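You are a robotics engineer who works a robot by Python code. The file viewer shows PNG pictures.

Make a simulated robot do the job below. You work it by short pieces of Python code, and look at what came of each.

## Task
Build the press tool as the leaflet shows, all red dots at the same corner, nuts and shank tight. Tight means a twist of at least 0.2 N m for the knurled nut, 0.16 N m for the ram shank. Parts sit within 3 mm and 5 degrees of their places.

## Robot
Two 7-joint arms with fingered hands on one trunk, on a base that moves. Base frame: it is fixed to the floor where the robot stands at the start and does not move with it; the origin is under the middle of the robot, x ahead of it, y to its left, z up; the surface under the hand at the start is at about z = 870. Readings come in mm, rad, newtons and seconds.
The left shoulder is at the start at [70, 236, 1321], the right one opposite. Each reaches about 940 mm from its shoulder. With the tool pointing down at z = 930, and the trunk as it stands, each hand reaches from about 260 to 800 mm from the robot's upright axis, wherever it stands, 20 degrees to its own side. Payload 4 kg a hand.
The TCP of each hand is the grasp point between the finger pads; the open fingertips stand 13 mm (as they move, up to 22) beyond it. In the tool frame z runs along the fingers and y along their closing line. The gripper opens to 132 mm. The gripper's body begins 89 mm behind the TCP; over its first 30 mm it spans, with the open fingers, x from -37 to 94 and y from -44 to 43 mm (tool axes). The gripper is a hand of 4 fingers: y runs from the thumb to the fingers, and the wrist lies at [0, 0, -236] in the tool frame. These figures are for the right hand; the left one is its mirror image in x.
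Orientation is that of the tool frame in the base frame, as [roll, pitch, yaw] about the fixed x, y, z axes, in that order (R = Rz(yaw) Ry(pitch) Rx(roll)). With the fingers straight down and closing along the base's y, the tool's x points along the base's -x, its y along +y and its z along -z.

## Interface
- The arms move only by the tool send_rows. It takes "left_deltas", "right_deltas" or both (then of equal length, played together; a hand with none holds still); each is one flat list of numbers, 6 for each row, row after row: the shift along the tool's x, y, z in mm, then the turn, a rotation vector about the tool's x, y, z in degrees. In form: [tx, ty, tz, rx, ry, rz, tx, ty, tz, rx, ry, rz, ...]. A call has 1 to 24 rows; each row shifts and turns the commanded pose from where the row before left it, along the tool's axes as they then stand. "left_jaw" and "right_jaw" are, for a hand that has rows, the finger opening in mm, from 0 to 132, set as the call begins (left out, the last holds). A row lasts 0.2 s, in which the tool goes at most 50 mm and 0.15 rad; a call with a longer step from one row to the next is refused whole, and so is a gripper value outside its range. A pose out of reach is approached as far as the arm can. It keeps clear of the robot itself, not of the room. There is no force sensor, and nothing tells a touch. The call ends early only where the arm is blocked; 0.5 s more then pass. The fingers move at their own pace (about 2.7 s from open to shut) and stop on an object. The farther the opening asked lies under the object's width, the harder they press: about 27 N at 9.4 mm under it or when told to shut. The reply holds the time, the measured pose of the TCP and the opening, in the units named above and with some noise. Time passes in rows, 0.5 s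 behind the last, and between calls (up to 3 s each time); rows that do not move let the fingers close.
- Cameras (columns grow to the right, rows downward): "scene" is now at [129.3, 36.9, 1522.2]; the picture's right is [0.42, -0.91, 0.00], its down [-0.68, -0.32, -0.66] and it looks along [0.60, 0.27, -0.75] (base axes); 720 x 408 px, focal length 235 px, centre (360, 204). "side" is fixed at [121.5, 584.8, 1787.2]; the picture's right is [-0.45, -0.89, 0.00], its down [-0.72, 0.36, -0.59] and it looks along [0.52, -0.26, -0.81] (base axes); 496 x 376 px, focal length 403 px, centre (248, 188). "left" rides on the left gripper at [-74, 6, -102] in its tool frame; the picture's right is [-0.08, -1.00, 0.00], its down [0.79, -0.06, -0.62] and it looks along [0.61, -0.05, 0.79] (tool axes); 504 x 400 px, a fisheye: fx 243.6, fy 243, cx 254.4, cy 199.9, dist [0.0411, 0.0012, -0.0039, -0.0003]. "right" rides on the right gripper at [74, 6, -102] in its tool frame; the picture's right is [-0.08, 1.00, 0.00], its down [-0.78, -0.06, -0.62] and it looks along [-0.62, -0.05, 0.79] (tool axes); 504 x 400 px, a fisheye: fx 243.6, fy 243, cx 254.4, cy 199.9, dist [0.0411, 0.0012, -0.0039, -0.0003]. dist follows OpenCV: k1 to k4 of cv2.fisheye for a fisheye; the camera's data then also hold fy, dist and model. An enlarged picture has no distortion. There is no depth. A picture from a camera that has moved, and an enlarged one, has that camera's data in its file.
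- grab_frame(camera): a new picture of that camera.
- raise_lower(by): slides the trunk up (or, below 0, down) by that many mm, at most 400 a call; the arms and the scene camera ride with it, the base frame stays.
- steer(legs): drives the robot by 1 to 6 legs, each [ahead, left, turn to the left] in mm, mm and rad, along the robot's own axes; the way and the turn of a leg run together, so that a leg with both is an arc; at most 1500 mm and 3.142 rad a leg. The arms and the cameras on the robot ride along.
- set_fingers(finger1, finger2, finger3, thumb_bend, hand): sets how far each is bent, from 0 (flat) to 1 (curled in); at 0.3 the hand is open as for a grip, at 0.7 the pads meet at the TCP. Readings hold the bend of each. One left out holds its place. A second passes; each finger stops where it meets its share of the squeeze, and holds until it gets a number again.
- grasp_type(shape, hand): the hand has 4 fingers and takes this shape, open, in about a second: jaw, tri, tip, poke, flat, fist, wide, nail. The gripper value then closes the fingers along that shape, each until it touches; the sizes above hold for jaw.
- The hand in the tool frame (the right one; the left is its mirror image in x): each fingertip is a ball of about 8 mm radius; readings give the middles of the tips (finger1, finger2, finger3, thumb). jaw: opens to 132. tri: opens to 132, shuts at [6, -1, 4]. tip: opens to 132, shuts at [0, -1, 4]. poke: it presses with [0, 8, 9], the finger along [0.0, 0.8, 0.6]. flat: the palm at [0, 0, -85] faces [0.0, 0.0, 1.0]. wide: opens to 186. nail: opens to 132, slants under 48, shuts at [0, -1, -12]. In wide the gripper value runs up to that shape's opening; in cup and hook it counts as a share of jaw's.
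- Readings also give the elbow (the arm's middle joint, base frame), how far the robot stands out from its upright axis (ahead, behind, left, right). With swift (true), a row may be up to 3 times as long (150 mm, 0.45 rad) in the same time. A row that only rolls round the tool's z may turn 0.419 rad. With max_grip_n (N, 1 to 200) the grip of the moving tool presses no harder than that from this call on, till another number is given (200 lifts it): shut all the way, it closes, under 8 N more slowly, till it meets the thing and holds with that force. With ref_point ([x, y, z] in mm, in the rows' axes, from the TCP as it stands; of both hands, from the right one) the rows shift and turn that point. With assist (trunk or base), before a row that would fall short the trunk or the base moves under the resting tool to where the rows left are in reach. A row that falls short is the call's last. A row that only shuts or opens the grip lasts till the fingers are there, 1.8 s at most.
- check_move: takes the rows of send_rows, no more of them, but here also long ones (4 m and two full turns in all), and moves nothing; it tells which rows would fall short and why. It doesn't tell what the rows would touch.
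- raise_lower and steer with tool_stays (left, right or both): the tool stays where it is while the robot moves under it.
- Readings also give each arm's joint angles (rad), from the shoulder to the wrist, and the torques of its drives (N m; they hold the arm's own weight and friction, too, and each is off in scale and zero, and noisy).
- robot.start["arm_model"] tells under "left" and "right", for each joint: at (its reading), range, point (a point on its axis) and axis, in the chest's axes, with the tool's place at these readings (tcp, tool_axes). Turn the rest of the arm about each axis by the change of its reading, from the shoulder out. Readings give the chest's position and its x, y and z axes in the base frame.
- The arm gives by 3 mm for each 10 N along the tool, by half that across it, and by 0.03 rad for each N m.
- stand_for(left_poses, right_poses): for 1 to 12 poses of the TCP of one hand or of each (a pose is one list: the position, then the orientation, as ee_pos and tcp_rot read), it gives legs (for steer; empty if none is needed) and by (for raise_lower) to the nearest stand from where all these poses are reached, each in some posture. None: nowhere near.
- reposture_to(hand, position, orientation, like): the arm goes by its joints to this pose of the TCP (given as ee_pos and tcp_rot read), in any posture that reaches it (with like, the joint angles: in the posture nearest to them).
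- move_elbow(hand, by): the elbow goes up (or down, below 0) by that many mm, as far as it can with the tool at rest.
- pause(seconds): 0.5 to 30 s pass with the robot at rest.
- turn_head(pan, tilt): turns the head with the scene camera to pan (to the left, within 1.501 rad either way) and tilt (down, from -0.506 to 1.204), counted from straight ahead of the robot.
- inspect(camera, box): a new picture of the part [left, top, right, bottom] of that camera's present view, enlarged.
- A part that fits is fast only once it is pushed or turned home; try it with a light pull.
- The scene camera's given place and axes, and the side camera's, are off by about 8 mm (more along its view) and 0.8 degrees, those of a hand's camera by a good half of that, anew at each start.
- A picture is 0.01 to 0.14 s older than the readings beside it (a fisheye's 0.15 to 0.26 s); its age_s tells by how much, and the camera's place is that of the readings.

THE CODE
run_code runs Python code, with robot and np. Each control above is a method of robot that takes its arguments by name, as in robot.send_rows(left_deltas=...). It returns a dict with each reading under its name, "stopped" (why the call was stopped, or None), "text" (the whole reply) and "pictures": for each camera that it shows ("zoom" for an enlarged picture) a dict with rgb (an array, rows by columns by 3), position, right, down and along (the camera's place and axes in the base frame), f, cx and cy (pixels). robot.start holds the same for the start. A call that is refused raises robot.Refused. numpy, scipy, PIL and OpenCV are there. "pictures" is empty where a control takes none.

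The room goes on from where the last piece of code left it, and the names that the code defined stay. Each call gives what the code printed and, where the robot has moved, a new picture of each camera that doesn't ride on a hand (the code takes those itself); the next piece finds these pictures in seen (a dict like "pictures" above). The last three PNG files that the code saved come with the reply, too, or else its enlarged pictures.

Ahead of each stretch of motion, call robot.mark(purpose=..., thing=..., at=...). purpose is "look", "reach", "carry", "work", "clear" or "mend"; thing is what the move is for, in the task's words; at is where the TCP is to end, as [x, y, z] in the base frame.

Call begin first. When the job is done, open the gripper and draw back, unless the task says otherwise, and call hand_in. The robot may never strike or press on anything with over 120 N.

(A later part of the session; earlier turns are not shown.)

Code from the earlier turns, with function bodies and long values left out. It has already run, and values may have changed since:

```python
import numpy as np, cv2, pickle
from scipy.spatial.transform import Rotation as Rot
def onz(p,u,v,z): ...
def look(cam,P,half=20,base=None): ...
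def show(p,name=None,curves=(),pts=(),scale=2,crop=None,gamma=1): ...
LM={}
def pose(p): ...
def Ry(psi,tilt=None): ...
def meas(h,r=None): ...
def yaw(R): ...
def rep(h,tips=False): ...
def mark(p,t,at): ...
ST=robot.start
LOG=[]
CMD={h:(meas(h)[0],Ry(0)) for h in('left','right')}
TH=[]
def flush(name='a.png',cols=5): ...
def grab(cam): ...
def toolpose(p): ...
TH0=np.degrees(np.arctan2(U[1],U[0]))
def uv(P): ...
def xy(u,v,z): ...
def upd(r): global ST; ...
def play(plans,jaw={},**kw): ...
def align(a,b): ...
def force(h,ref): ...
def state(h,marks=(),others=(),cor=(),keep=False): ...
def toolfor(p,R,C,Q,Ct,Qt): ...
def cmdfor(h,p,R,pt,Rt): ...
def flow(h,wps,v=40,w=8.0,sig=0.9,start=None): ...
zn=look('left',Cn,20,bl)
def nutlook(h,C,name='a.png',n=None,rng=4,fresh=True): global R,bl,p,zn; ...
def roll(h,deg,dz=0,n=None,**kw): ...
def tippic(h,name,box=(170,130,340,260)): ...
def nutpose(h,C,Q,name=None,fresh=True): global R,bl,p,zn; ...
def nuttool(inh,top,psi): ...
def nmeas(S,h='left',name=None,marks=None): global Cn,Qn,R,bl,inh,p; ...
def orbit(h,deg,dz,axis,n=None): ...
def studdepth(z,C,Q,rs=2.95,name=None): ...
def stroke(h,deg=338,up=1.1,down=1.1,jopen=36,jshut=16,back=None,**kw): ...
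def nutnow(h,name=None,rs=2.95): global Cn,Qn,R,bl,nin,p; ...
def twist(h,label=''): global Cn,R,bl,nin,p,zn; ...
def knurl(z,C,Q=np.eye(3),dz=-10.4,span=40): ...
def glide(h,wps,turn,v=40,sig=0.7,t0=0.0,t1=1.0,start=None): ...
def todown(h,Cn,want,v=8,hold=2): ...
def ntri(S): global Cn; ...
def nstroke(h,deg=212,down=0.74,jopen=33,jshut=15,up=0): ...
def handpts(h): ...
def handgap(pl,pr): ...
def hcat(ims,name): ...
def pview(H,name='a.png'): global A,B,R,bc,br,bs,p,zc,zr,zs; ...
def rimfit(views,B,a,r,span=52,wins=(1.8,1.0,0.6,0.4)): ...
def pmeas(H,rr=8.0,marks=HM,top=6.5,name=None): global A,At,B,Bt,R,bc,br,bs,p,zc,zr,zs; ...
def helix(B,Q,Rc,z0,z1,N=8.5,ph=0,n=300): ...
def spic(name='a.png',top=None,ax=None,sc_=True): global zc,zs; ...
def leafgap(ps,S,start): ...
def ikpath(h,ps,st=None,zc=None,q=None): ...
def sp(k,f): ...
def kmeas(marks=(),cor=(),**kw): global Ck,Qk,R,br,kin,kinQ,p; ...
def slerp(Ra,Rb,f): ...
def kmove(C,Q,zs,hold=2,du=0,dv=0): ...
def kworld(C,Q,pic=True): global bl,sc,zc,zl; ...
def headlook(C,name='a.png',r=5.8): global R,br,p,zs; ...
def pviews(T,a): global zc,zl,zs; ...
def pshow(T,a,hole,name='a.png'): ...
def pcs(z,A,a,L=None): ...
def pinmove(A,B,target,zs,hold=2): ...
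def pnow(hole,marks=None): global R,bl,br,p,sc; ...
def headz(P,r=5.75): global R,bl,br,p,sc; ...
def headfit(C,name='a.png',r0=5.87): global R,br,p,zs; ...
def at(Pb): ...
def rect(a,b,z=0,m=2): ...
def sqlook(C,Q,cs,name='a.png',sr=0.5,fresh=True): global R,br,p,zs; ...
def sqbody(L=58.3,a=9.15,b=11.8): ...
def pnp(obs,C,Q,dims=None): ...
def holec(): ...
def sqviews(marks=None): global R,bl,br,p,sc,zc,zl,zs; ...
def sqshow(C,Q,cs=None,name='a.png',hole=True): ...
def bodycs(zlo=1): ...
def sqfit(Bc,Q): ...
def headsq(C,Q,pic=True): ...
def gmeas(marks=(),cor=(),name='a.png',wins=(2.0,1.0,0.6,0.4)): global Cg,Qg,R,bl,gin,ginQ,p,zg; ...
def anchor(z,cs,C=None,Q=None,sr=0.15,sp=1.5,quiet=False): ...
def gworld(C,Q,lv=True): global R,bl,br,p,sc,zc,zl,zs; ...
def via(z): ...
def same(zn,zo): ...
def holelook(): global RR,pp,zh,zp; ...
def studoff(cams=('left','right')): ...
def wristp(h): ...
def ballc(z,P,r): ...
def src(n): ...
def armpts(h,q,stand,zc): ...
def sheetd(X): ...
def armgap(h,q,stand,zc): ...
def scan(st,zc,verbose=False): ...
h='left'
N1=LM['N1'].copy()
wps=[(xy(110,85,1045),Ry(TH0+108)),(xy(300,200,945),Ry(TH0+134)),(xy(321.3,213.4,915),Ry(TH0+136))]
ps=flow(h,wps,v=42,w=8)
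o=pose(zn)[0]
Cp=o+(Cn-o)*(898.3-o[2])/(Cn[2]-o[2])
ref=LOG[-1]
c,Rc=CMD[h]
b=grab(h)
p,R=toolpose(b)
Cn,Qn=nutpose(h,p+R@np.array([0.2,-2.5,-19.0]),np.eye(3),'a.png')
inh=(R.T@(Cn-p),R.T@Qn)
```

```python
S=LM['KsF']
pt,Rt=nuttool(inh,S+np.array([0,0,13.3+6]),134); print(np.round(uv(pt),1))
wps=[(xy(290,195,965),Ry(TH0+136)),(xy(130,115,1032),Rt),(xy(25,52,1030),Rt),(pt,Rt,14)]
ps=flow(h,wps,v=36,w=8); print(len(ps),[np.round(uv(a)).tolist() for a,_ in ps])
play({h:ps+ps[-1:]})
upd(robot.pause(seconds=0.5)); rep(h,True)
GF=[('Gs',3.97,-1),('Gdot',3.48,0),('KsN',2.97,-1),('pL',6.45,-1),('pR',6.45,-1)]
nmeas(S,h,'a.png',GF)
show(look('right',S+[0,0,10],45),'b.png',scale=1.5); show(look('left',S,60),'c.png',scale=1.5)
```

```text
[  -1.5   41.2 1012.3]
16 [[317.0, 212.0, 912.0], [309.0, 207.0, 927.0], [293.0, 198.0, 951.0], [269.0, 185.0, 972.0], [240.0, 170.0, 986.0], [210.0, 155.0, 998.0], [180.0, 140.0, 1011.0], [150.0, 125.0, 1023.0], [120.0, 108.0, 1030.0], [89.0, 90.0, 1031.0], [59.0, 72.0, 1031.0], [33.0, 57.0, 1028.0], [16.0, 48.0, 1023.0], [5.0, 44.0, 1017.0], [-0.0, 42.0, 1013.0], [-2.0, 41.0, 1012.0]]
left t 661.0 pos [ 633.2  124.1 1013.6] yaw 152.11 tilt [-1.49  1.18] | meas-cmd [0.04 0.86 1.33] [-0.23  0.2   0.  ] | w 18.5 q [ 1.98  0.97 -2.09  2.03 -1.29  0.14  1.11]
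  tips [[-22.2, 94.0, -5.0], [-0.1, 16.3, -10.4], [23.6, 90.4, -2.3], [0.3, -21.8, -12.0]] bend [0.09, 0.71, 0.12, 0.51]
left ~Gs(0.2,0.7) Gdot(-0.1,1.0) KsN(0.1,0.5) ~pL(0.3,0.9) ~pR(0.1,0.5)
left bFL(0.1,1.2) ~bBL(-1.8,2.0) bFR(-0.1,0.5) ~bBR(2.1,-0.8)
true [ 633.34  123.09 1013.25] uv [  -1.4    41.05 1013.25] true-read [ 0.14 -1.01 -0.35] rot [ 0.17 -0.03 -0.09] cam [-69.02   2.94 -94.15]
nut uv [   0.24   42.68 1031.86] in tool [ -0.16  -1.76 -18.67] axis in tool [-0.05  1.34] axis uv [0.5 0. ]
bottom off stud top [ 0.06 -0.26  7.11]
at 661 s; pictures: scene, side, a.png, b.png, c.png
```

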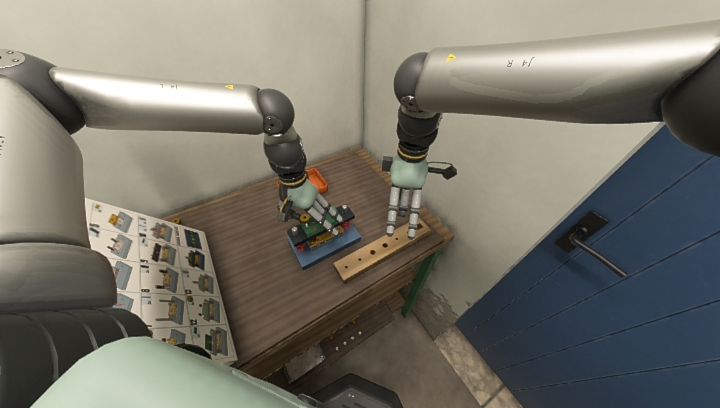

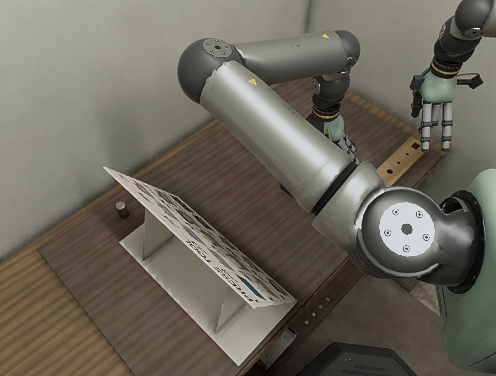

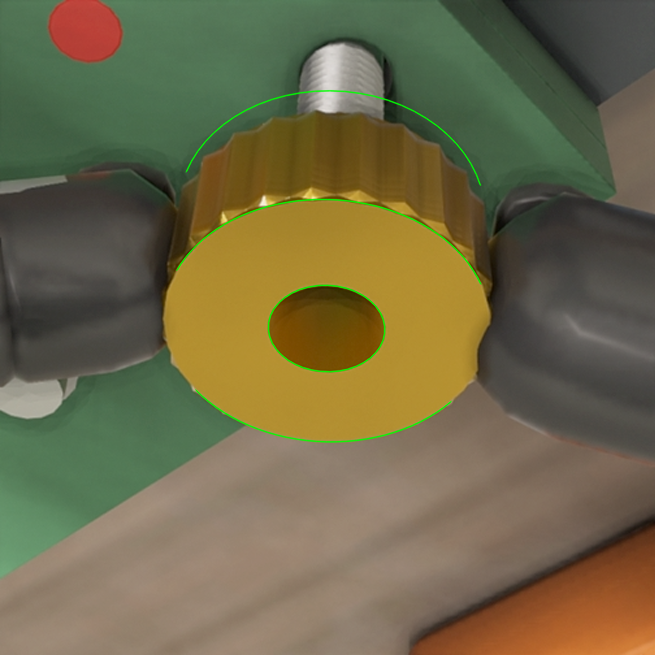

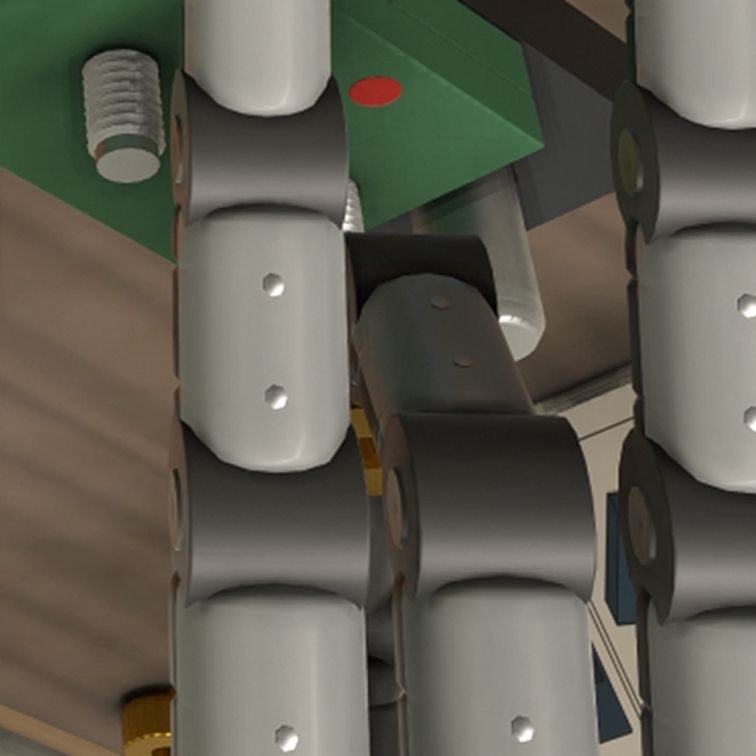

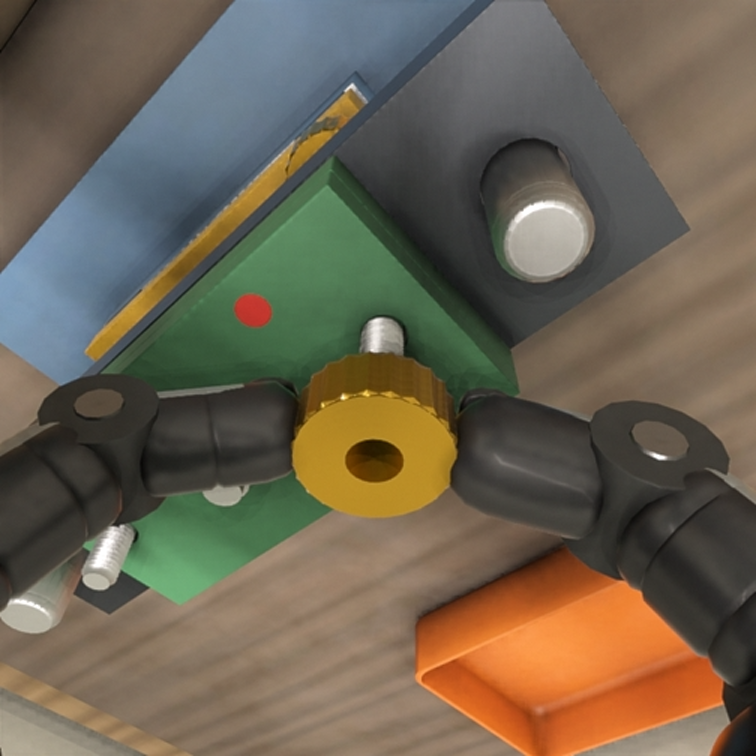

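```python
zc_=look('left',S,60); o,Rc_=pose(zc_)
def rayt(z,u_,v_):
    X=onz(z,u_,v_,900.); o=pose(z)[0]; return R.T@(o-p),R.T@((X-o)/np.linalg.norm(X-o))
for nm,(a,b_) in {'finger':(99,403),'thumb':(660,440),'fdiscL':(39,425),'fdiscR':(157,400),'tdiscL':(592,420),'tdiscR':(727,465)}.items():
    o,dv=rayt(zc_,a/1.5,b_/1.5)
    print(nm,[np.round(o+dv*(x_-o[0])/dv[0],1).tolist() for x_ in (-8.5,-10,-11.5)])
zs=look('scene',S+[0,0,30],90); show(zs,'a.png',scale=1.3)
zr=look('right',S+[0,0,40],130); show(zr,'b.png',scale=1.3)
```

```text
finger [[-8.5, 37.2, -19.3], [-10.0, 36.4, -21.2], [-11.5, 35.5, -23.0]]
thumb [[-8.5, -42.4, -19.6], [-10.0, -41.3, -21.4], [-11.5, -40.2, -23.3]]
fdiscL [[-8.5, 43.3, -24.7], [-10.0, 42.3, -26.4], [-11.5, 41.3, -28.2]]
fdiscR [[-8.5, 29.6, -17.8], [-10.0, 29.0, -19.7], [-11.5, 28.3, -21.6]]
tdiscL [[-8.5, -33.3, -15.9], [-10.0, -32.4, -17.9], [-11.5, -31.5, -19.8]]
tdiscR [[-8.5, -50.4, -24.2], [-10.0, -49.1, -25.9], [-11.5, -47.8, -27.6]]
at 661 s; pictures: a.png, b.png
```

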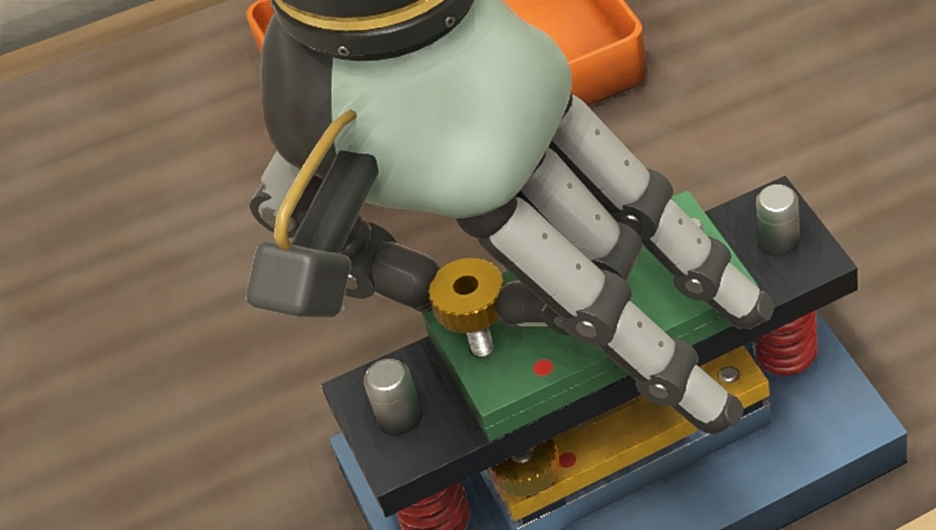

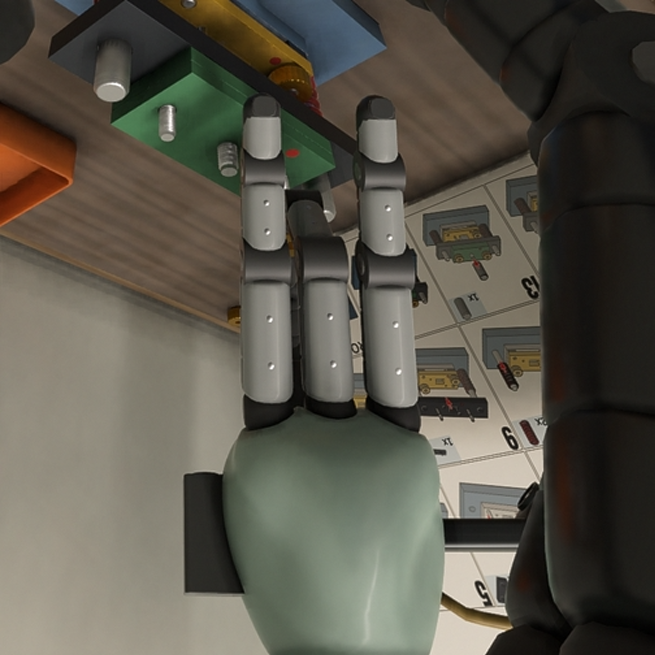

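```python
def spin(h,P,deg,dz=0,n=None,start=None):
    "poses that turn the tool about the upright through P; positive is clockwise from above"
    c,Rc=start or CMD[h]; n=n or int(np.ceil(abs(deg)/23.9)); out=[]
    for k in range(1,n+1):
        A=Rot.from_euler('z',-deg*k/n,degrees=True).as_matrix(); out.append((P+A@(c-P)-np.array([0,0,dz*k/n]),A@Rc))
    return out
ref=LOG[-1]; ps=[]
Qt=align(Qn[:,2],[0,0,1])@Qn
for z_ in (1028,1024.5,1021,1017.5,1015.0):
    A=Rot.from_euler('z',5,degrees=True).as_matrix()
    ps.append(cmdfor(h,p,R,*toolfor(p,R,Cn,Qn,np.r_[S[:2],z_],A@Qt)))
play({h:ps+ps[-1:]*2}); rep(h,True); print('force',force(h,ref))
nin=R.T@(Cn-p)
nutnow(h,'a.png')
show(look('scene',S+[0,0,0],50),'b.png',scale=1.3)
```

```text
left t 662.4 pos [633.8 121.8 997.6] yaw 157.20 tilt [-1.3   0.55] | meas-cmd [ 0.56 -1.61  2.2 ] [-0.15  0.14  0.1 ] | w 18.9 q [ 1.93  0.97 -2.09  2.02 -1.27  0.1   1.2 ]
  tips [[-22.2, 94.0, -5.0], [0.1, 16.5, -11.3], [23.6, 90.4, -2.3], [0.3, -21.8, -12.0]] bend [0.09, 0.71, 0.12, 0.51]
force [-1.61  0.22  1.48]
nut uv [   0.16   41.64 1016.46] in tool [ -0.19  -2.   -18.91] axis in tool [-0.52  1.55] axis uv [-0.34  0.16]
stud under top 3.95 side -0.0 score 9.3
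   w 18.9 j7 1.201 tq7 -0.06 tips [0.1, 16.5, -11.3] [0.3, -21.8, -12.0]
at 662 s; pictures: scene, side, a.png, b.png
```

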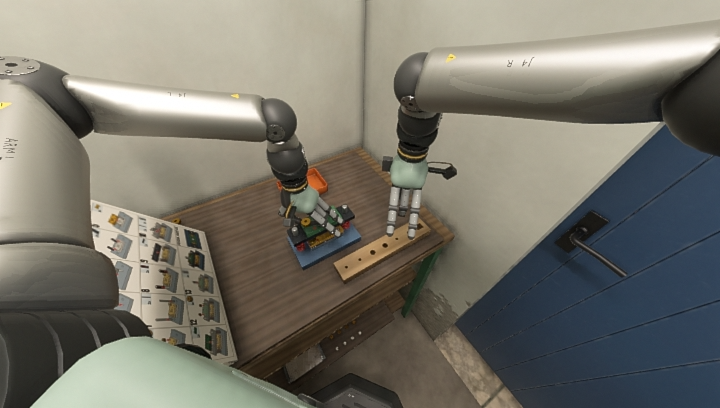

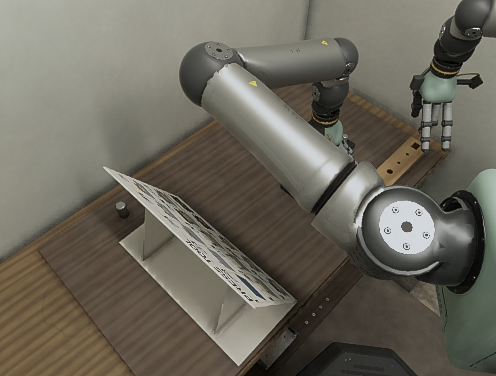

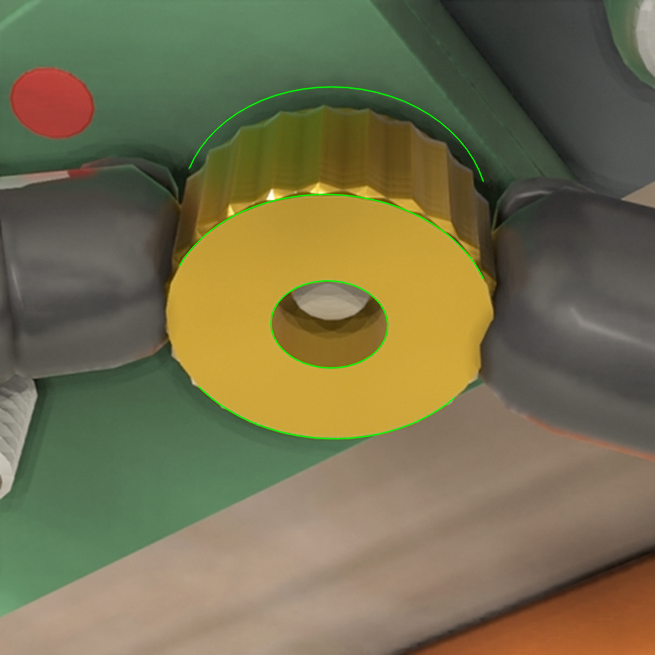

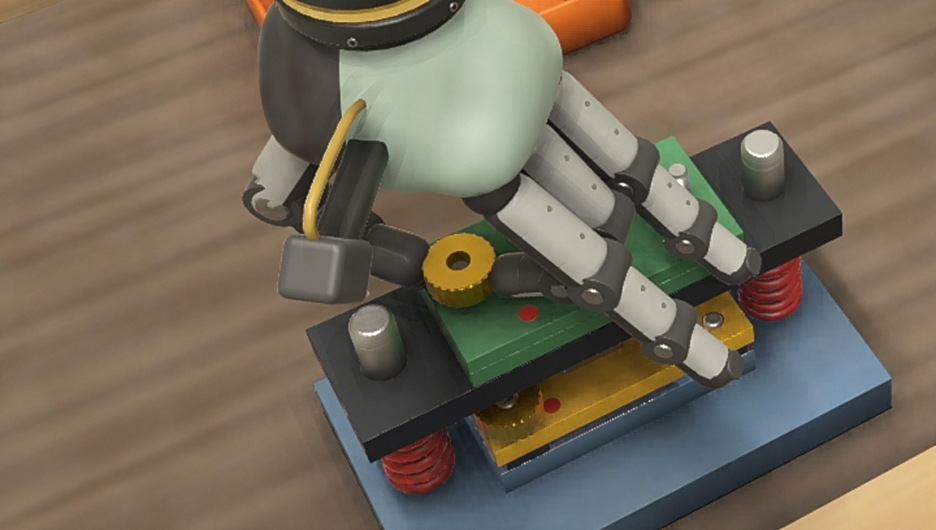

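```python
mark('work','knurled nut',xy(0,43,991))
c,Rc=CMD[h]; AX=c+Rc@nin; print(np.round(uv(AX),2), yaw(Rc)-TH0)
ps=spin(h,AX,101,0.6); play({h:ps},swift=True); rep(h,True)
nutnow(h,'a.png')
NY=np.array([0,-1.6,-18.5])
def npose(P,psi): 
    Q=Ry(TH0+psi); return P-Q@NY,Q
def sstroke(h,P,hi,lo,down,jopen=33,jshut=15,f=10):
    "open, swing back to hi, grip, turn to lo; P is the commanded place of the nut's top at the start"
    a=yaw(CMD[h][1])-TH0; a=(a-lo+180)%360-180+lo; n=int(np.ceil(abs(hi-a)/25.5))
    play({h:[CMD[h]]+[npose(P,a+(hi-a)*k/n) for k in range(1,n+1)]},{h:jopen},swift=True)
    n=int(np.ceil((hi-lo)/25.5))
    play({h:[CMD[h]]*2+[npose(P-[0,0,down*k/n],hi+(lo-hi)*k/n) for k in range(1,n+1)]},{h:jshut},swift=True,max_grip_n=f)
    return P-[0,0,down]
AX=sstroke(h,AX-[0,0,0.2],140,38.5,0.35); rep(h,True)
nutnow(h,'b.png')
show(look('scene',S+[0,0,0],60),'c.png',scale=1.3)
```

```text
[   0.02   43.33 1014.26] 138.9954427268873
left t 663.9 pos [631.3 125.4 995.5] yaw 56.24 tilt [0.59 0.89] | meas-cmd [-0.57 -1.46  0.7 ] [-0.03 -0.16  0.15] | w 18.8 q [ 2.01  0.91 -2.2   2.02 -1.22  0.13 -0.53]
  tips [[-23.2, 90.4, -1.4], [0.1, 16.5, -11.3], [23.6, 90.4, -2.3], [0.3, -21.8, -12.0]] bend [0.14, 0.71, 0.14, 0.51]
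nut uv [  -0.93   42.2  1014.18] in tool [ -0.3   -1.95 -18.73] axis in tool [-0.91  0.65] axis uv [1.08 0.04]
stud under top 3.65 side -0.0 score 7.6
   w 18.8 j7 -0.534 tq7 -0.02 tips [0.1, 16.5, -11.3] [0.3, -21.8, -12.0]
left t 669.1 pos [632.4 125.4 996.7] yaw 56.47 tilt [-0.08  0.3 ] | meas-cmd [-0.24 -1.18  1.49] [-0.08  0.3  -0.13] | w 17.9 q [ 2.03  0.92 -2.23  2.03 -1.2   0.13 -0.53]
  tips [[-23.2, 78.0, 3.8], [-0.2, 16.2, -10.6], [23.0, 78.6, 4.1], [0.0, -20.4, -13.3]] bend [0.26, 0.71, 0.26, 0.52]
nut uv [  -0.81   42.39 1015.21] in tool [  0.13  -1.27 -18.52] axis in tool [-0.78  0.24] axis uv [0.69 0.46]
stud under top 3.30 side -0.0 score 7.5
   w 17.9 j7 -0.529 tq7 0.03 tips [-0.2, 16.2, -10.6] [0.0, -20.4, -13.3]
at 669 s; pictures: scene, side, a.png, b.png, c.png
```

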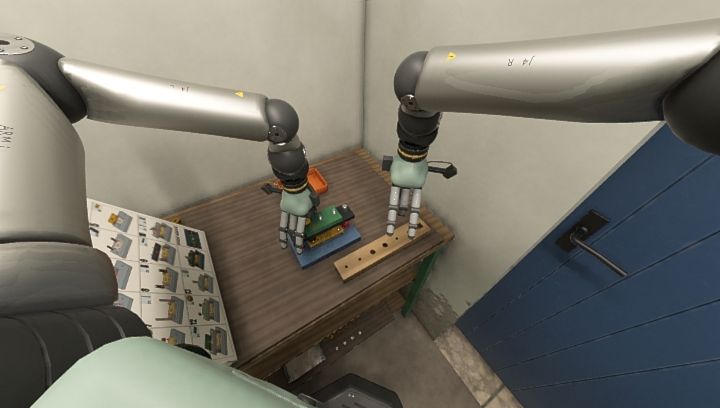

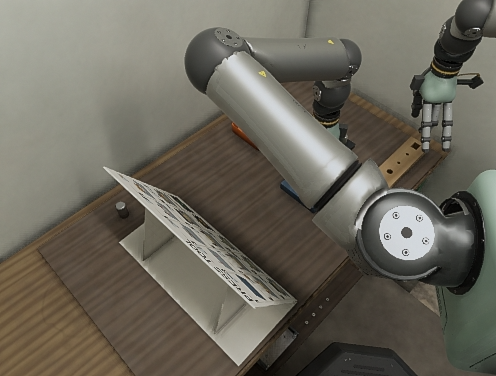

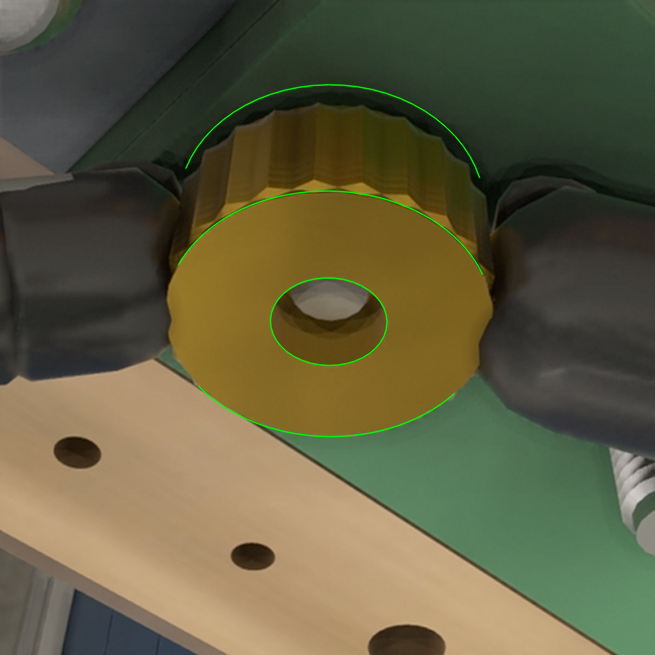

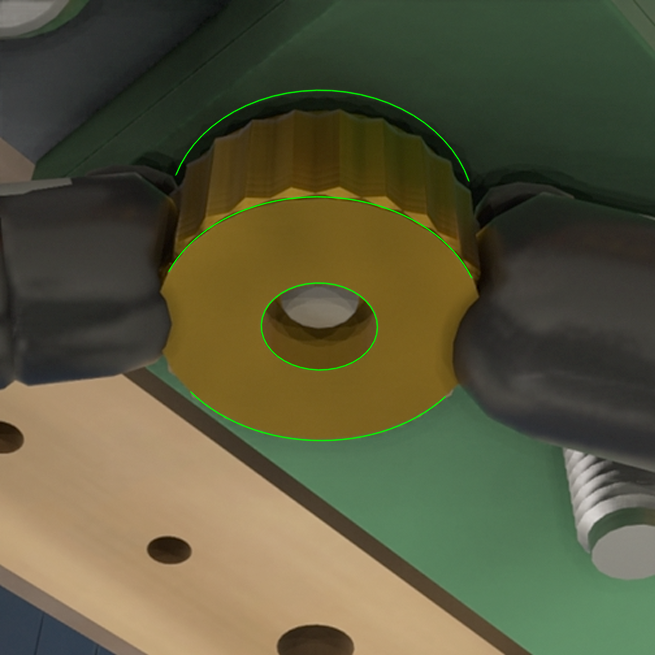

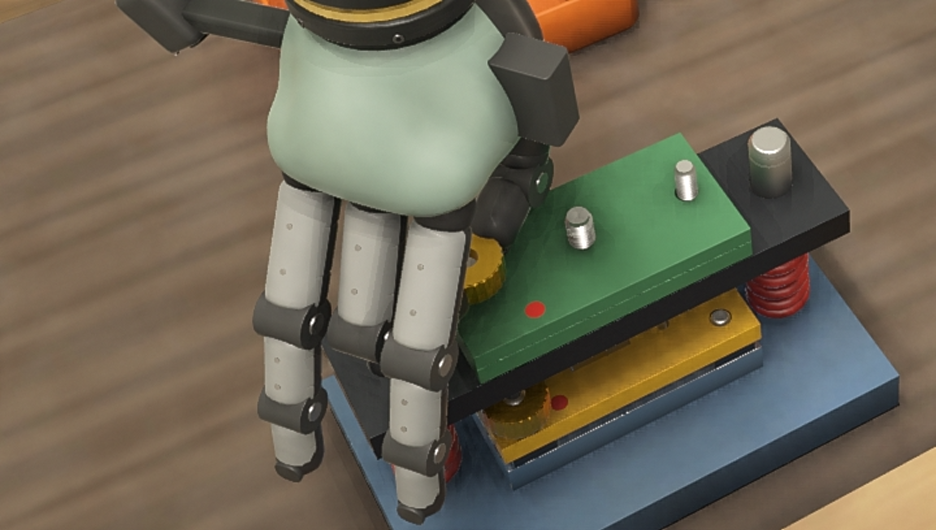

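```python
import io,contextlib
def quiet(f,*a,**k):
    s=io.StringIO()
    with contextlib.redirect_stdout(s): r=f(*a,**k)
    return r,s.getvalue()
def check(h,name=None):
    r,s=quiet(nutnow,h,name); import re
    dep=float(re.search(r'stud under top (\S+)',s).group(1))
    print('t',ST['time_s'],'depth',dep,'nut in tool',np.round(nin,1),'w',ST[h+'_gripper_width'],'tq7',ST[h+'_joint torques'][6],'yaw err %.1f'%((yaw(meas(h)[1])-yaw(CMD[h][1])+180)%360-180),'stopped',ST['stopped']); return dep
dep=3.3
for k in range(6):
    AX=sstroke(h,AX,139,35,0.36)
    d2=check(h,'a.png')
    if abs(dep-d2-0.36)>0.3 or abs(nin[2]+18.5)>1.6 or ST['stopped']: print('look'); break
    dep=d2
```

```text
t 674.5 depth 2.95 nut in tool [  0.3  -1.2 -18.1] w 18.0 tq7 -0.02 yaw err -0.3 stopped None
t 679.7 depth 2.55 nut in tool [ -0.6  -1.6 -18.4] w 16.9 tq7 -0.06 yaw err -0.3 stopped None
t 684.9 depth 2.25 nut in tool [  0.   -1.6 -18.2] w 18.0 tq7 -0.03 yaw err -0.4 stopped None
t 690.3 depth 1.95 nut in tool [  0.5  -1.4 -18.8] w 18.0 tq7 0.09 yaw err -0.4 stopped None
t 695.7 depth 1.6 nut in tool [  0.2  -1.6 -19. ] w 18.9 tq7 -0.04 yaw err -0.0 stopped None
t 701.2 depth 1.2 nut in tool [  0.8  -1.4 -19.6] w 18.1 tq7 -0.05 yaw err -0.4 stopped None
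at 701 s; pictures: scene, side, a.png
```

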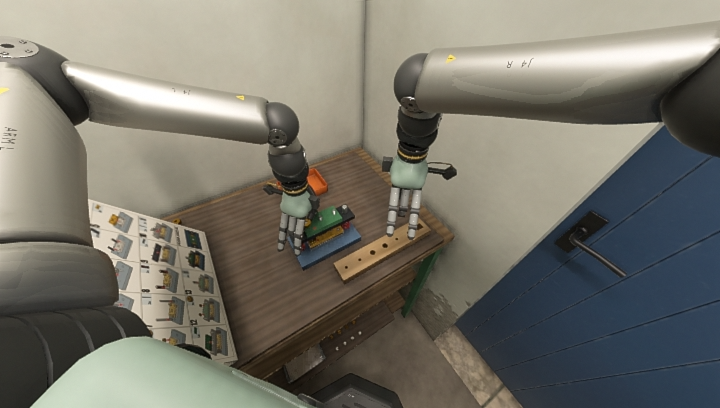

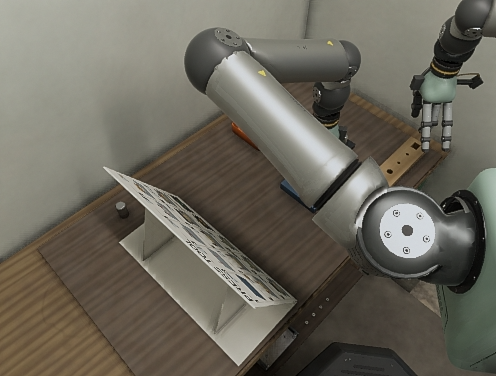

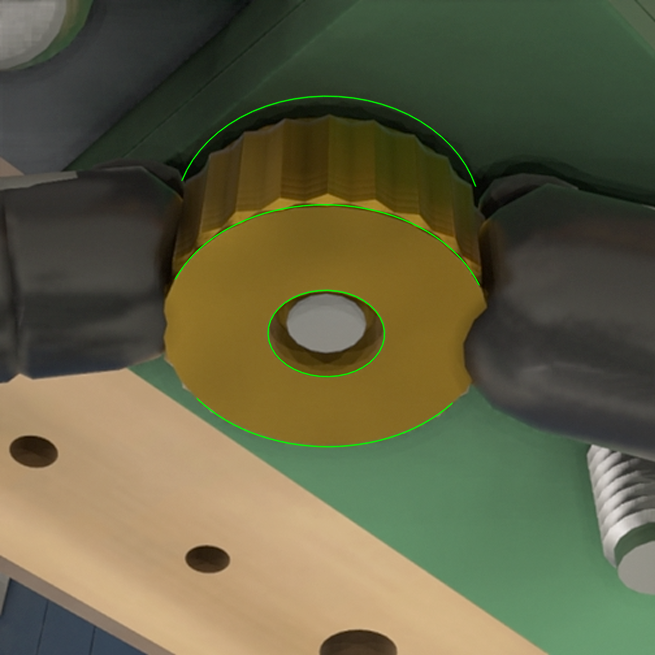

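```python
for k in range(6):
    AX=AX+np.array([0,0,0.6*(-18.3-nin[2])])
    AX=sstroke(h,AX,139,35,0.36)
    d2=check(h,'a.png')
    if abs(dep-d2-0.36)>0.3 or abs(nin[2]+18.5)>1.8 or ST['stopped']: print('look'); dep=d2; break
    dep=d2
show(look('scene',S+[0,0,0],60),'c.png',scale=1.3)
```

```text
t 706.5 depth 0.85 nut in tool [ -0.4  -1.8 -18.4] w 17.5 tq7 0.01 yaw err -0.0 stopped None
t 712.3 depth 0.5 nut in tool [  0.5  -1.5 -18.3] w 17.3 tq7 0.07 yaw err 0.3 stopped None
t 717.5 depth 0.2 nut in tool [  0.7  -1.7 -20. ] w 17.8 tq7 -0.04 yaw err -0.4 stopped None
t 723.5 depth -0.15 nut in tool [  0.7  -1.4 -18.6] w 18.6 tq7 0.04 yaw err -0.0 stopped None
t 728.9 depth -0.45 nut in tool [ -0.5  -1.6 -18.7] w 19.3 tq7 -0.01 yaw err -0.0 stopped None
t 735.0 depth -0.85 nut in tool [ -0.2  -1.8 -18. ] w 17.3 tq7 -0.01 yaw err 0.0 stopped None
at 735 s; pictures: scene, side, a.png, c.png
```

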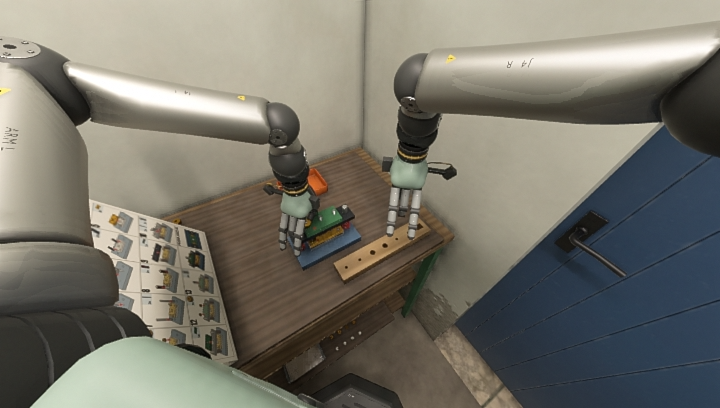

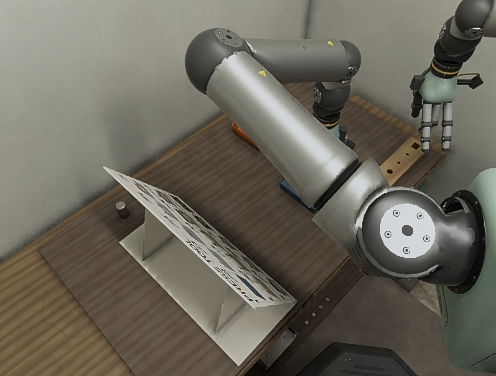

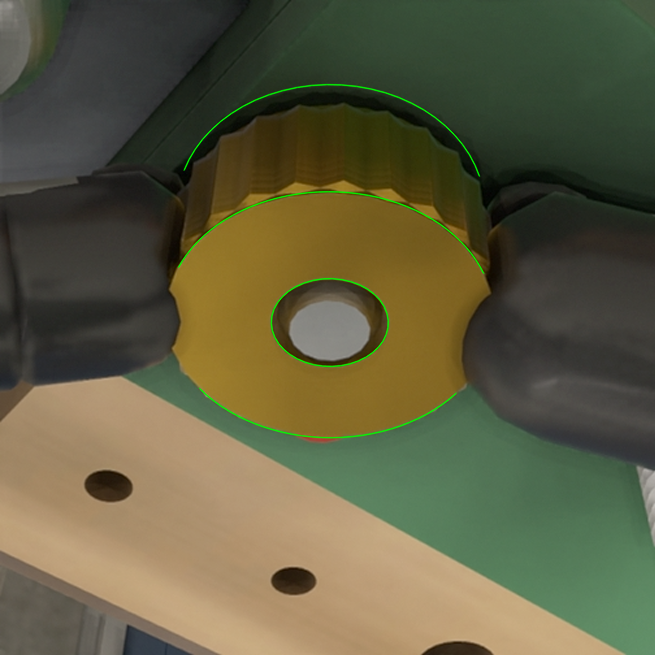

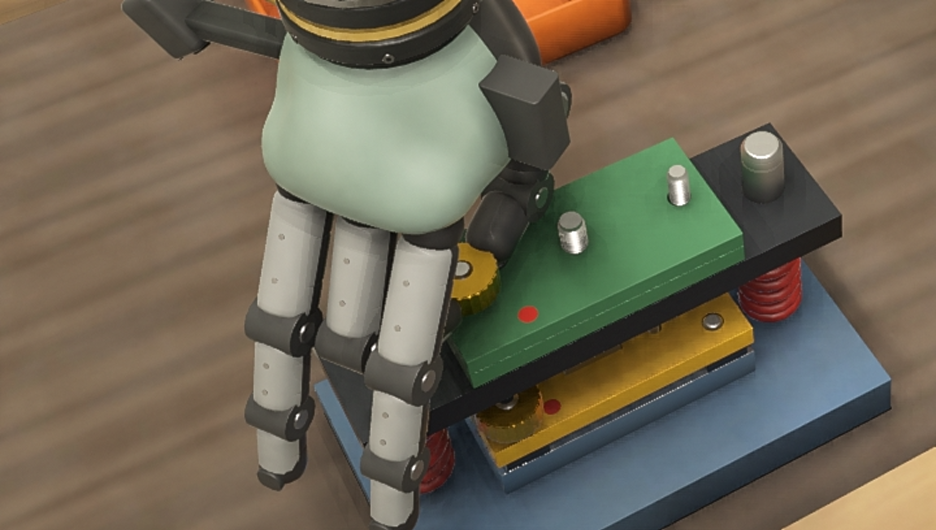

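```python
AX=sstroke(h,AX,136,35,0.36,f=200)
dep=check(h,'a.png'); TH.clear(); twist(h,'')
```

```text
t 739.8 depth -1.25 nut in tool [  0.6  -1.6 -18.2] w 16.9 tq7 0.04 yaw err -0.2 stopped None
 yaw 52.9 (cmd 53.1) tq7 0.04 knurl 0.4 (0.13,24) nut in tool [  0.6  -1.6 -18.2] tips y 17.0 -20.4 x -0.1 -0.3 outer 79.3 78.7
at 740 s; pictures: scene, side, a.png
```

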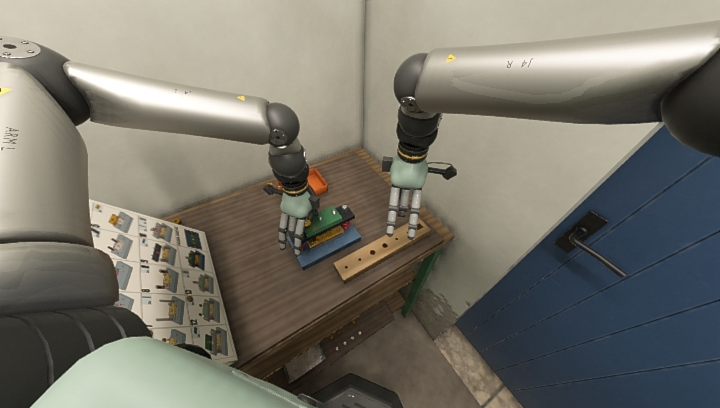

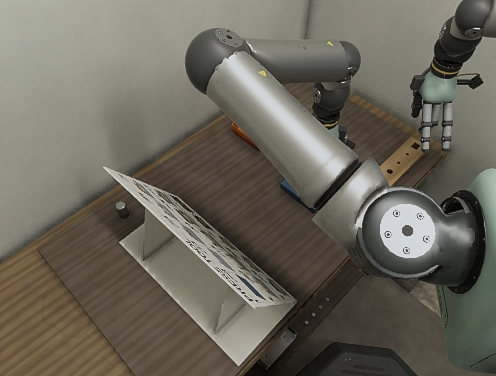

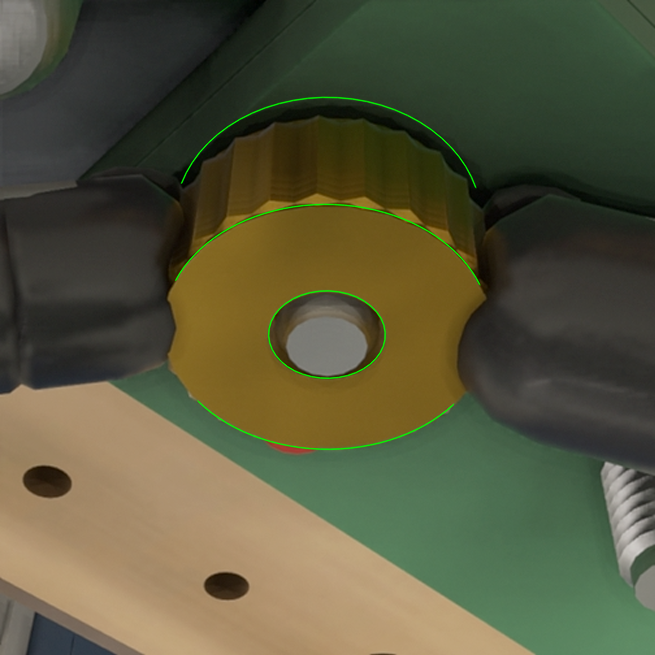

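```python
def regrip(h,P,hi,jopen=33):
    a=yaw(CMD[h][1])-TH0; a=(a-hi+180)%360-180+hi; n=max(1,int(np.ceil(abs(hi-a)/25.5)))
    play({h:[CMD[h]]+[npose(P,a+(hi-a)*k/n) for k in range(1,n+1)]},{h:jopen},swift=True)
def tw(h,P,deg,hold=0,jaw=None):
    a=yaw(CMD[h][1])-TH0; n=int(np.ceil(deg/25.5))
    play({h:[CMD[h]]*hold+[npose(P,a-deg*k/n) for k in range(1,n+1)]},{} if jaw is None else {h:jaw},swift=True,max_grip_n=200)
    t7=ST[h+'_joint torques'][6]; twist(h,'psi %.0f'%(yaw(CMD[h][1])-TH0)); return t7
regrip(h,AX,135)
TH.clear()
t7=tw(h,AX,45,hold=3,jaw=10)
while t7>-0.15 and yaw(CMD[h][1])-TH0>50:
    t7=tw(h,AX,min(25,yaw(CMD[h][1])-TH0-37))
dep=check(h,'a.png')
```

```text
psi 90 yaw 108.3 (cmd 108.1) tq7 -0.26 knurl 0.6 (0.14,24) nut in tool [  1.3  -0.9 -18.2] tips y 14.3 -19.2 x -0.2 0.0 outer 82.2 78.5
t 744.6 depth -1.25 nut in tool [  0.6  -0.9 -19. ] w 16.8 tq7 -0.26 yaw err 0.3 stopped None
at 745 s; pictures: scene, side, a.png
```

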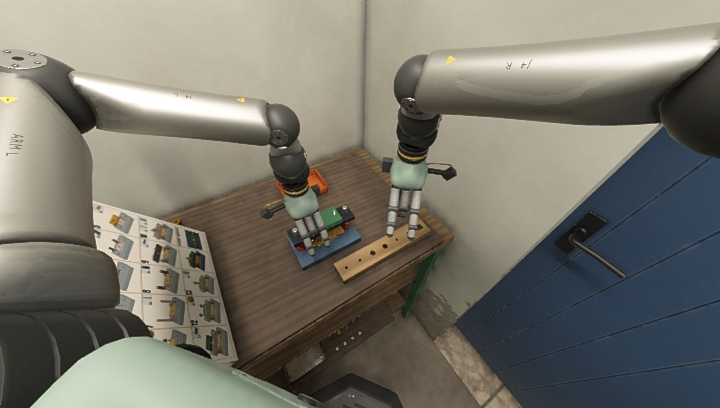

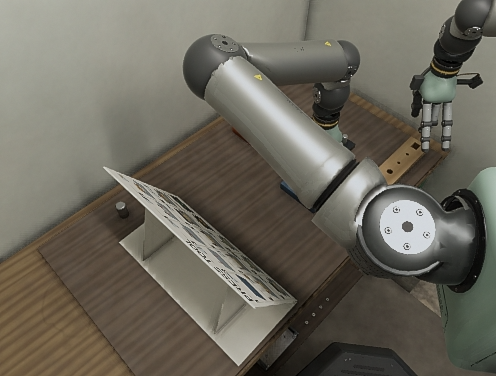

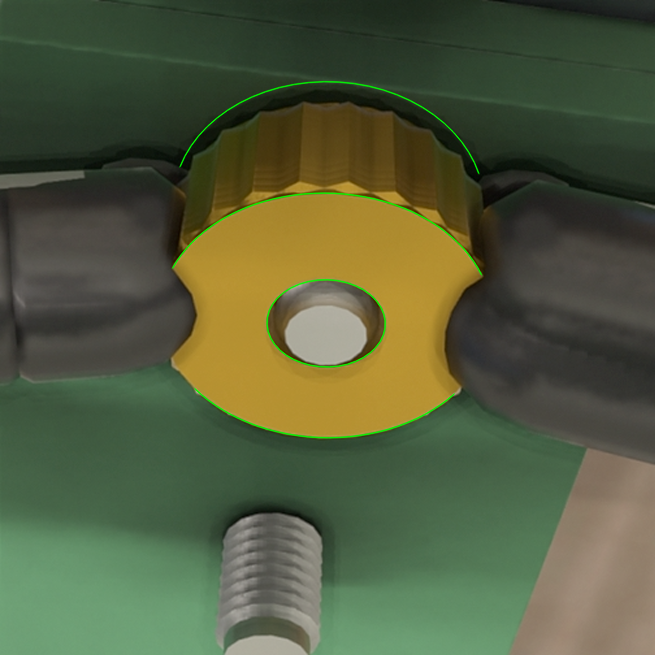

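```python
t7=tw(h,AX,10)
t7=tw(h,AX,10)
flush('a.png')
```

```text
psi 80 yaw 98.6 (cmd 98.1) tq7 -0.31 knurl 11.4 (0.13,24) nut in tool [  0.8  -0.9 -19. ] tips y 14.3 -19.2 x -0.2 0.0 outer 82.2 76.7
psi 70 yaw 88.7 (cmd 88.1) tq7 -0.34 knurl 4.9 (0.13,24) nut in tool [  0.6  -0.9 -19. ] tips y 16.1 -19.2 x 0.2 0.0 outer 82.2 76.7
at 746 s; pictures: scene, side, a.png
```

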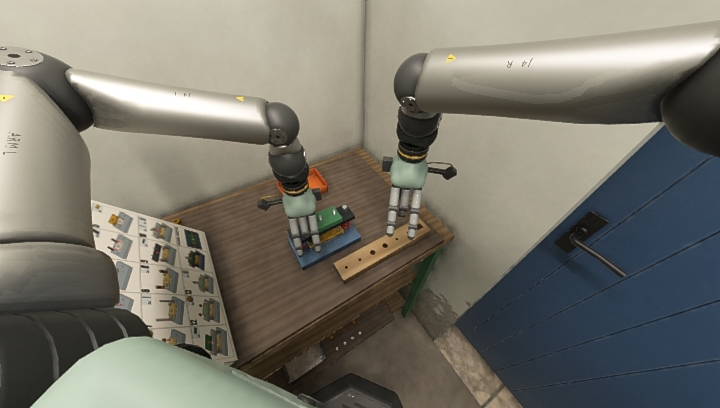

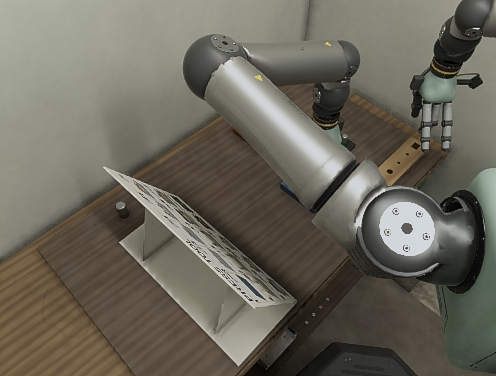

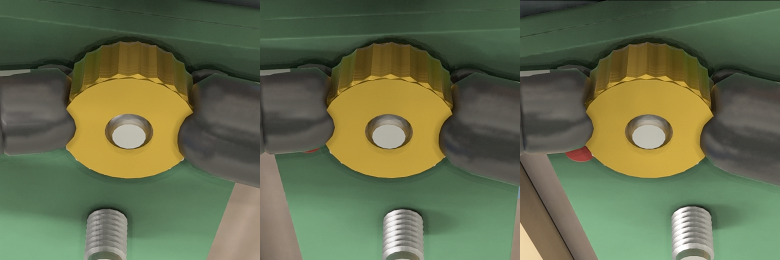

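```python
t7=tw(h,AX,10)
flush('a.png')
# plan the way to the second nut while standing
N4=LM['N4'].copy()
print(np.round(uv(N4),1)); Sx=handpts(h); print(np.round(Sx,0).tolist())
```

```text
psi 60 yaw 78.2 (cmd 78.1) tq7 -0.10 knurl 2.8 (0.13,24) nut in tool [ -2.4  -0.8 -19. ] tips y 14.7 -19.2 x -0.2 0.0 outer 82.2 76.7
[322.7 394.8 898.4]
[[-23.0, 82.0, 4.0, 9.0], [-23.0, 83.0, -13.0, 13.0], [-23.0, 83.0, -29.0, 13.0], [-23.0, 84.0, -45.0, 13.0], [-23.0, 68.0, -62.0, 13.0], [-23.0, 52.0, -78.0, 13.0], [-0.0, 15.0, -11.0, 9.0], [-0.0, 26.0, -22.0, 13.0], [-0.0, 38.0, -34.0, 13.0], [-0.0, 50.0, -45.0, 13.0], [-0.0, 45.0, -62.0, 13.0], [-0.0, 40.0, -78.0, 13.0], [23.0, 77.0, 4.0, 9.0], [23.0, 78.0, -12.0, 13.0], [23.0, 79.0, -28.0, 13.0], [23.0, 80.0, -45.0, 13.0], [23.0, 65.0, -62.0, 13.0], [23.0, 50.0, -78.0, 13.0], [0.0, -19.0, -13.0, 9.0], [0.0, -29.0, -24.0, 13.0], [0.0, -40.0, -34.0, 13.0], [0.0, -50.0, -45.0, 13.0], [0.0, -45.0, -62.0, 13.0], [0.0, -40.0, -78.0, 13.0], [0.0, 0.0, -120.0, 50.0], [0.0, 0.0, -150.0, 50.0], [0.0, 0.0, -190.0, 50.0], [0.0, 0.0, -236.0, 50.0], [-76.0, 5.0, -105.0, 24.0], [-50.0, 5.0, -125.0, 16.0], [45.0, 0.0, -115.0, 20.0]]
at 747 s; pictures: scene, side, a.png
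```

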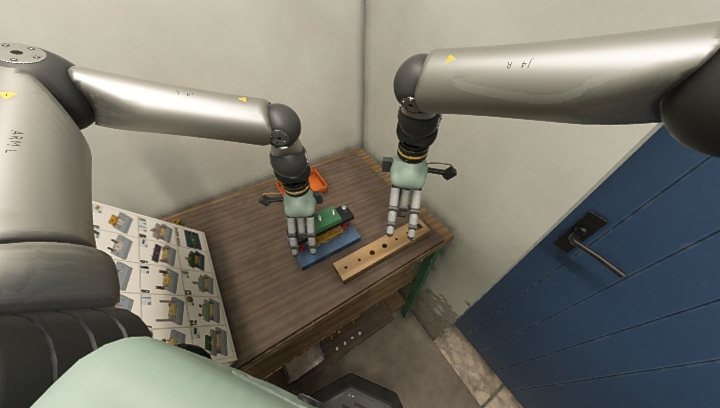

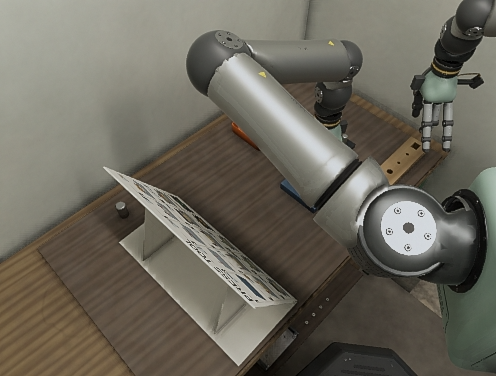

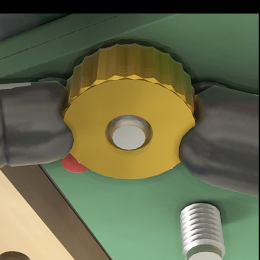

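```python
twist(h,'now'); rep(h)
t7=tw(h,AX,12); rep(h)
flush('a.png')
```

```text
now yaw 78.2 (cmd 78.1) tq7 -0.10 knurl 2.8 (0.14,24) nut in tool [ -2.3  -0.9 -19. ] tips y 14.7 -19.2 x -0.2 0.0 outer 82.2 76.7
left t 746.7 pos [632.  122.3 991.3] yaw 78.19 tilt [ 0.05 -0.04] | meas-cmd [-0.41 -3.73 -1.49] [ 0.05 -0.05  0.09] | w 16.7 q [ 1.98  0.92 -2.19  2.03 -1.21  0.09 -0.15]
psi 48 yaw 66.2 (cmd 66.1) tq7 -0.15 knurl 3.5 (0.17,24) nut in tool [ -5.   -1.7 -19. ] tips y 14.4 -19.2 x -0.1 0.0 outer 80.7 76.7
left t 747.3 pos [631.5 122.1 991.3] yaw 66.21 tilt [-0.3   0.03] | meas-cmd [-1.01 -4.25 -1.49] [-0.3   0.03  0.11] | w 16.1 q [ 1.99  0.92 -2.19  2.03 -1.2   0.1  -0.36]
at 747 s; pictures: scene, side, a.png
```

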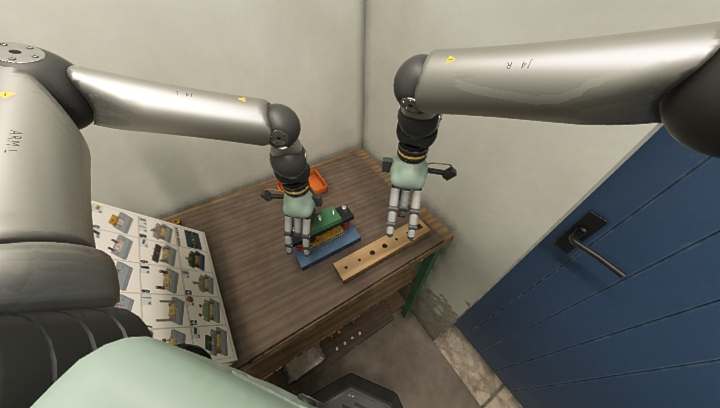

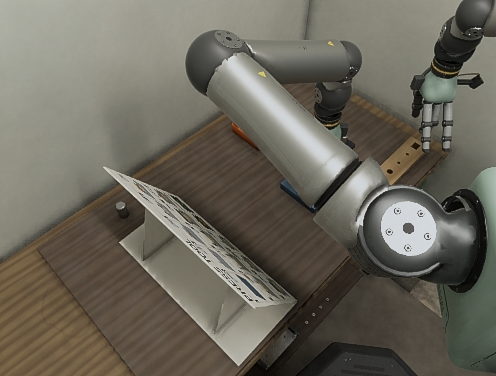

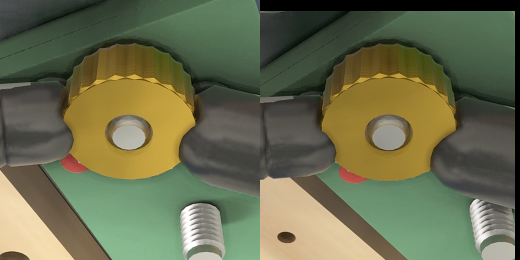

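```python
c,Rc=CMD[h]
mark('clear','knurled nut',c+[0,0,36])
play({h:[(c,Rc)]*2+[(c+[0,0,z_],Rc) for z_ in (8,24,36)]},{h:37}); rep(h,True)
TH.clear()
b=state(h,GF,cor=())
p,R=toolpose(grab(h)); nin=R.T@(S-np.array([0,0,1.3])-p); twist(h,'free'); nutnow(h,'a.png')
show(look('scene',S+[0,0,-40],120),'c.png',scale=1.3)
```

```text
left t 749.7 pos [ 633.6  128.  1027.1] yaw 66.27 tilt [-0.19 -0.01] | meas-cmd [ 1.09  1.65 -1.69] [-0.19 -0.01  0.17] | w 34.8 q [ 2.06  0.95 -2.16  2.05 -1.28  0.16 -0.36]
  tips [[-22.9, 100.4, -10.2], [-0.7, 26.5, -9.8], [22.9, 103.7, -13.8], [0.2, -28.3, -11.7]] bend [0.02, 0.64, 0.0, 0.45]
left ~Gs(-1.3,0.4) Gdot(-1.1,-1.7) ~KsN(-0.2,1.8) pL(-0.6,0.3) ~pR(0.9,-4.3)
true [ 633.31  126.99 1024.15] uv [  -0.21   44.76 1024.15] true-read [-0.29 -1.01 -2.95] rot [ 0.16 -0.09  0.08] cam [-68.98   2.9  -94.04]
free yaw 66.3 (cmd 66.1) tq7 -0.04 knurl 5.7 (0.18,24) nut in tool [ 1.6 -1.5 14. ] tips y 26.5 -28.3 x -0.7 0.2 outer 100.4 103.7
nut uv [   0.52   43.39 1011.81] in tool [ 0.54 -1.43 12.34] axis in tool [-0.21  0.06] axis uv [0.   0.26]
stud under top -1.15 side -0.0 score 10.0
   w 34.8 j7 -0.36 tq7 -0.04 tips [-0.7, 26.5, -9.8] [0.2, -28.3, -11.7]
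at 750 s; pictures: scene, side, a.png, c.png
```

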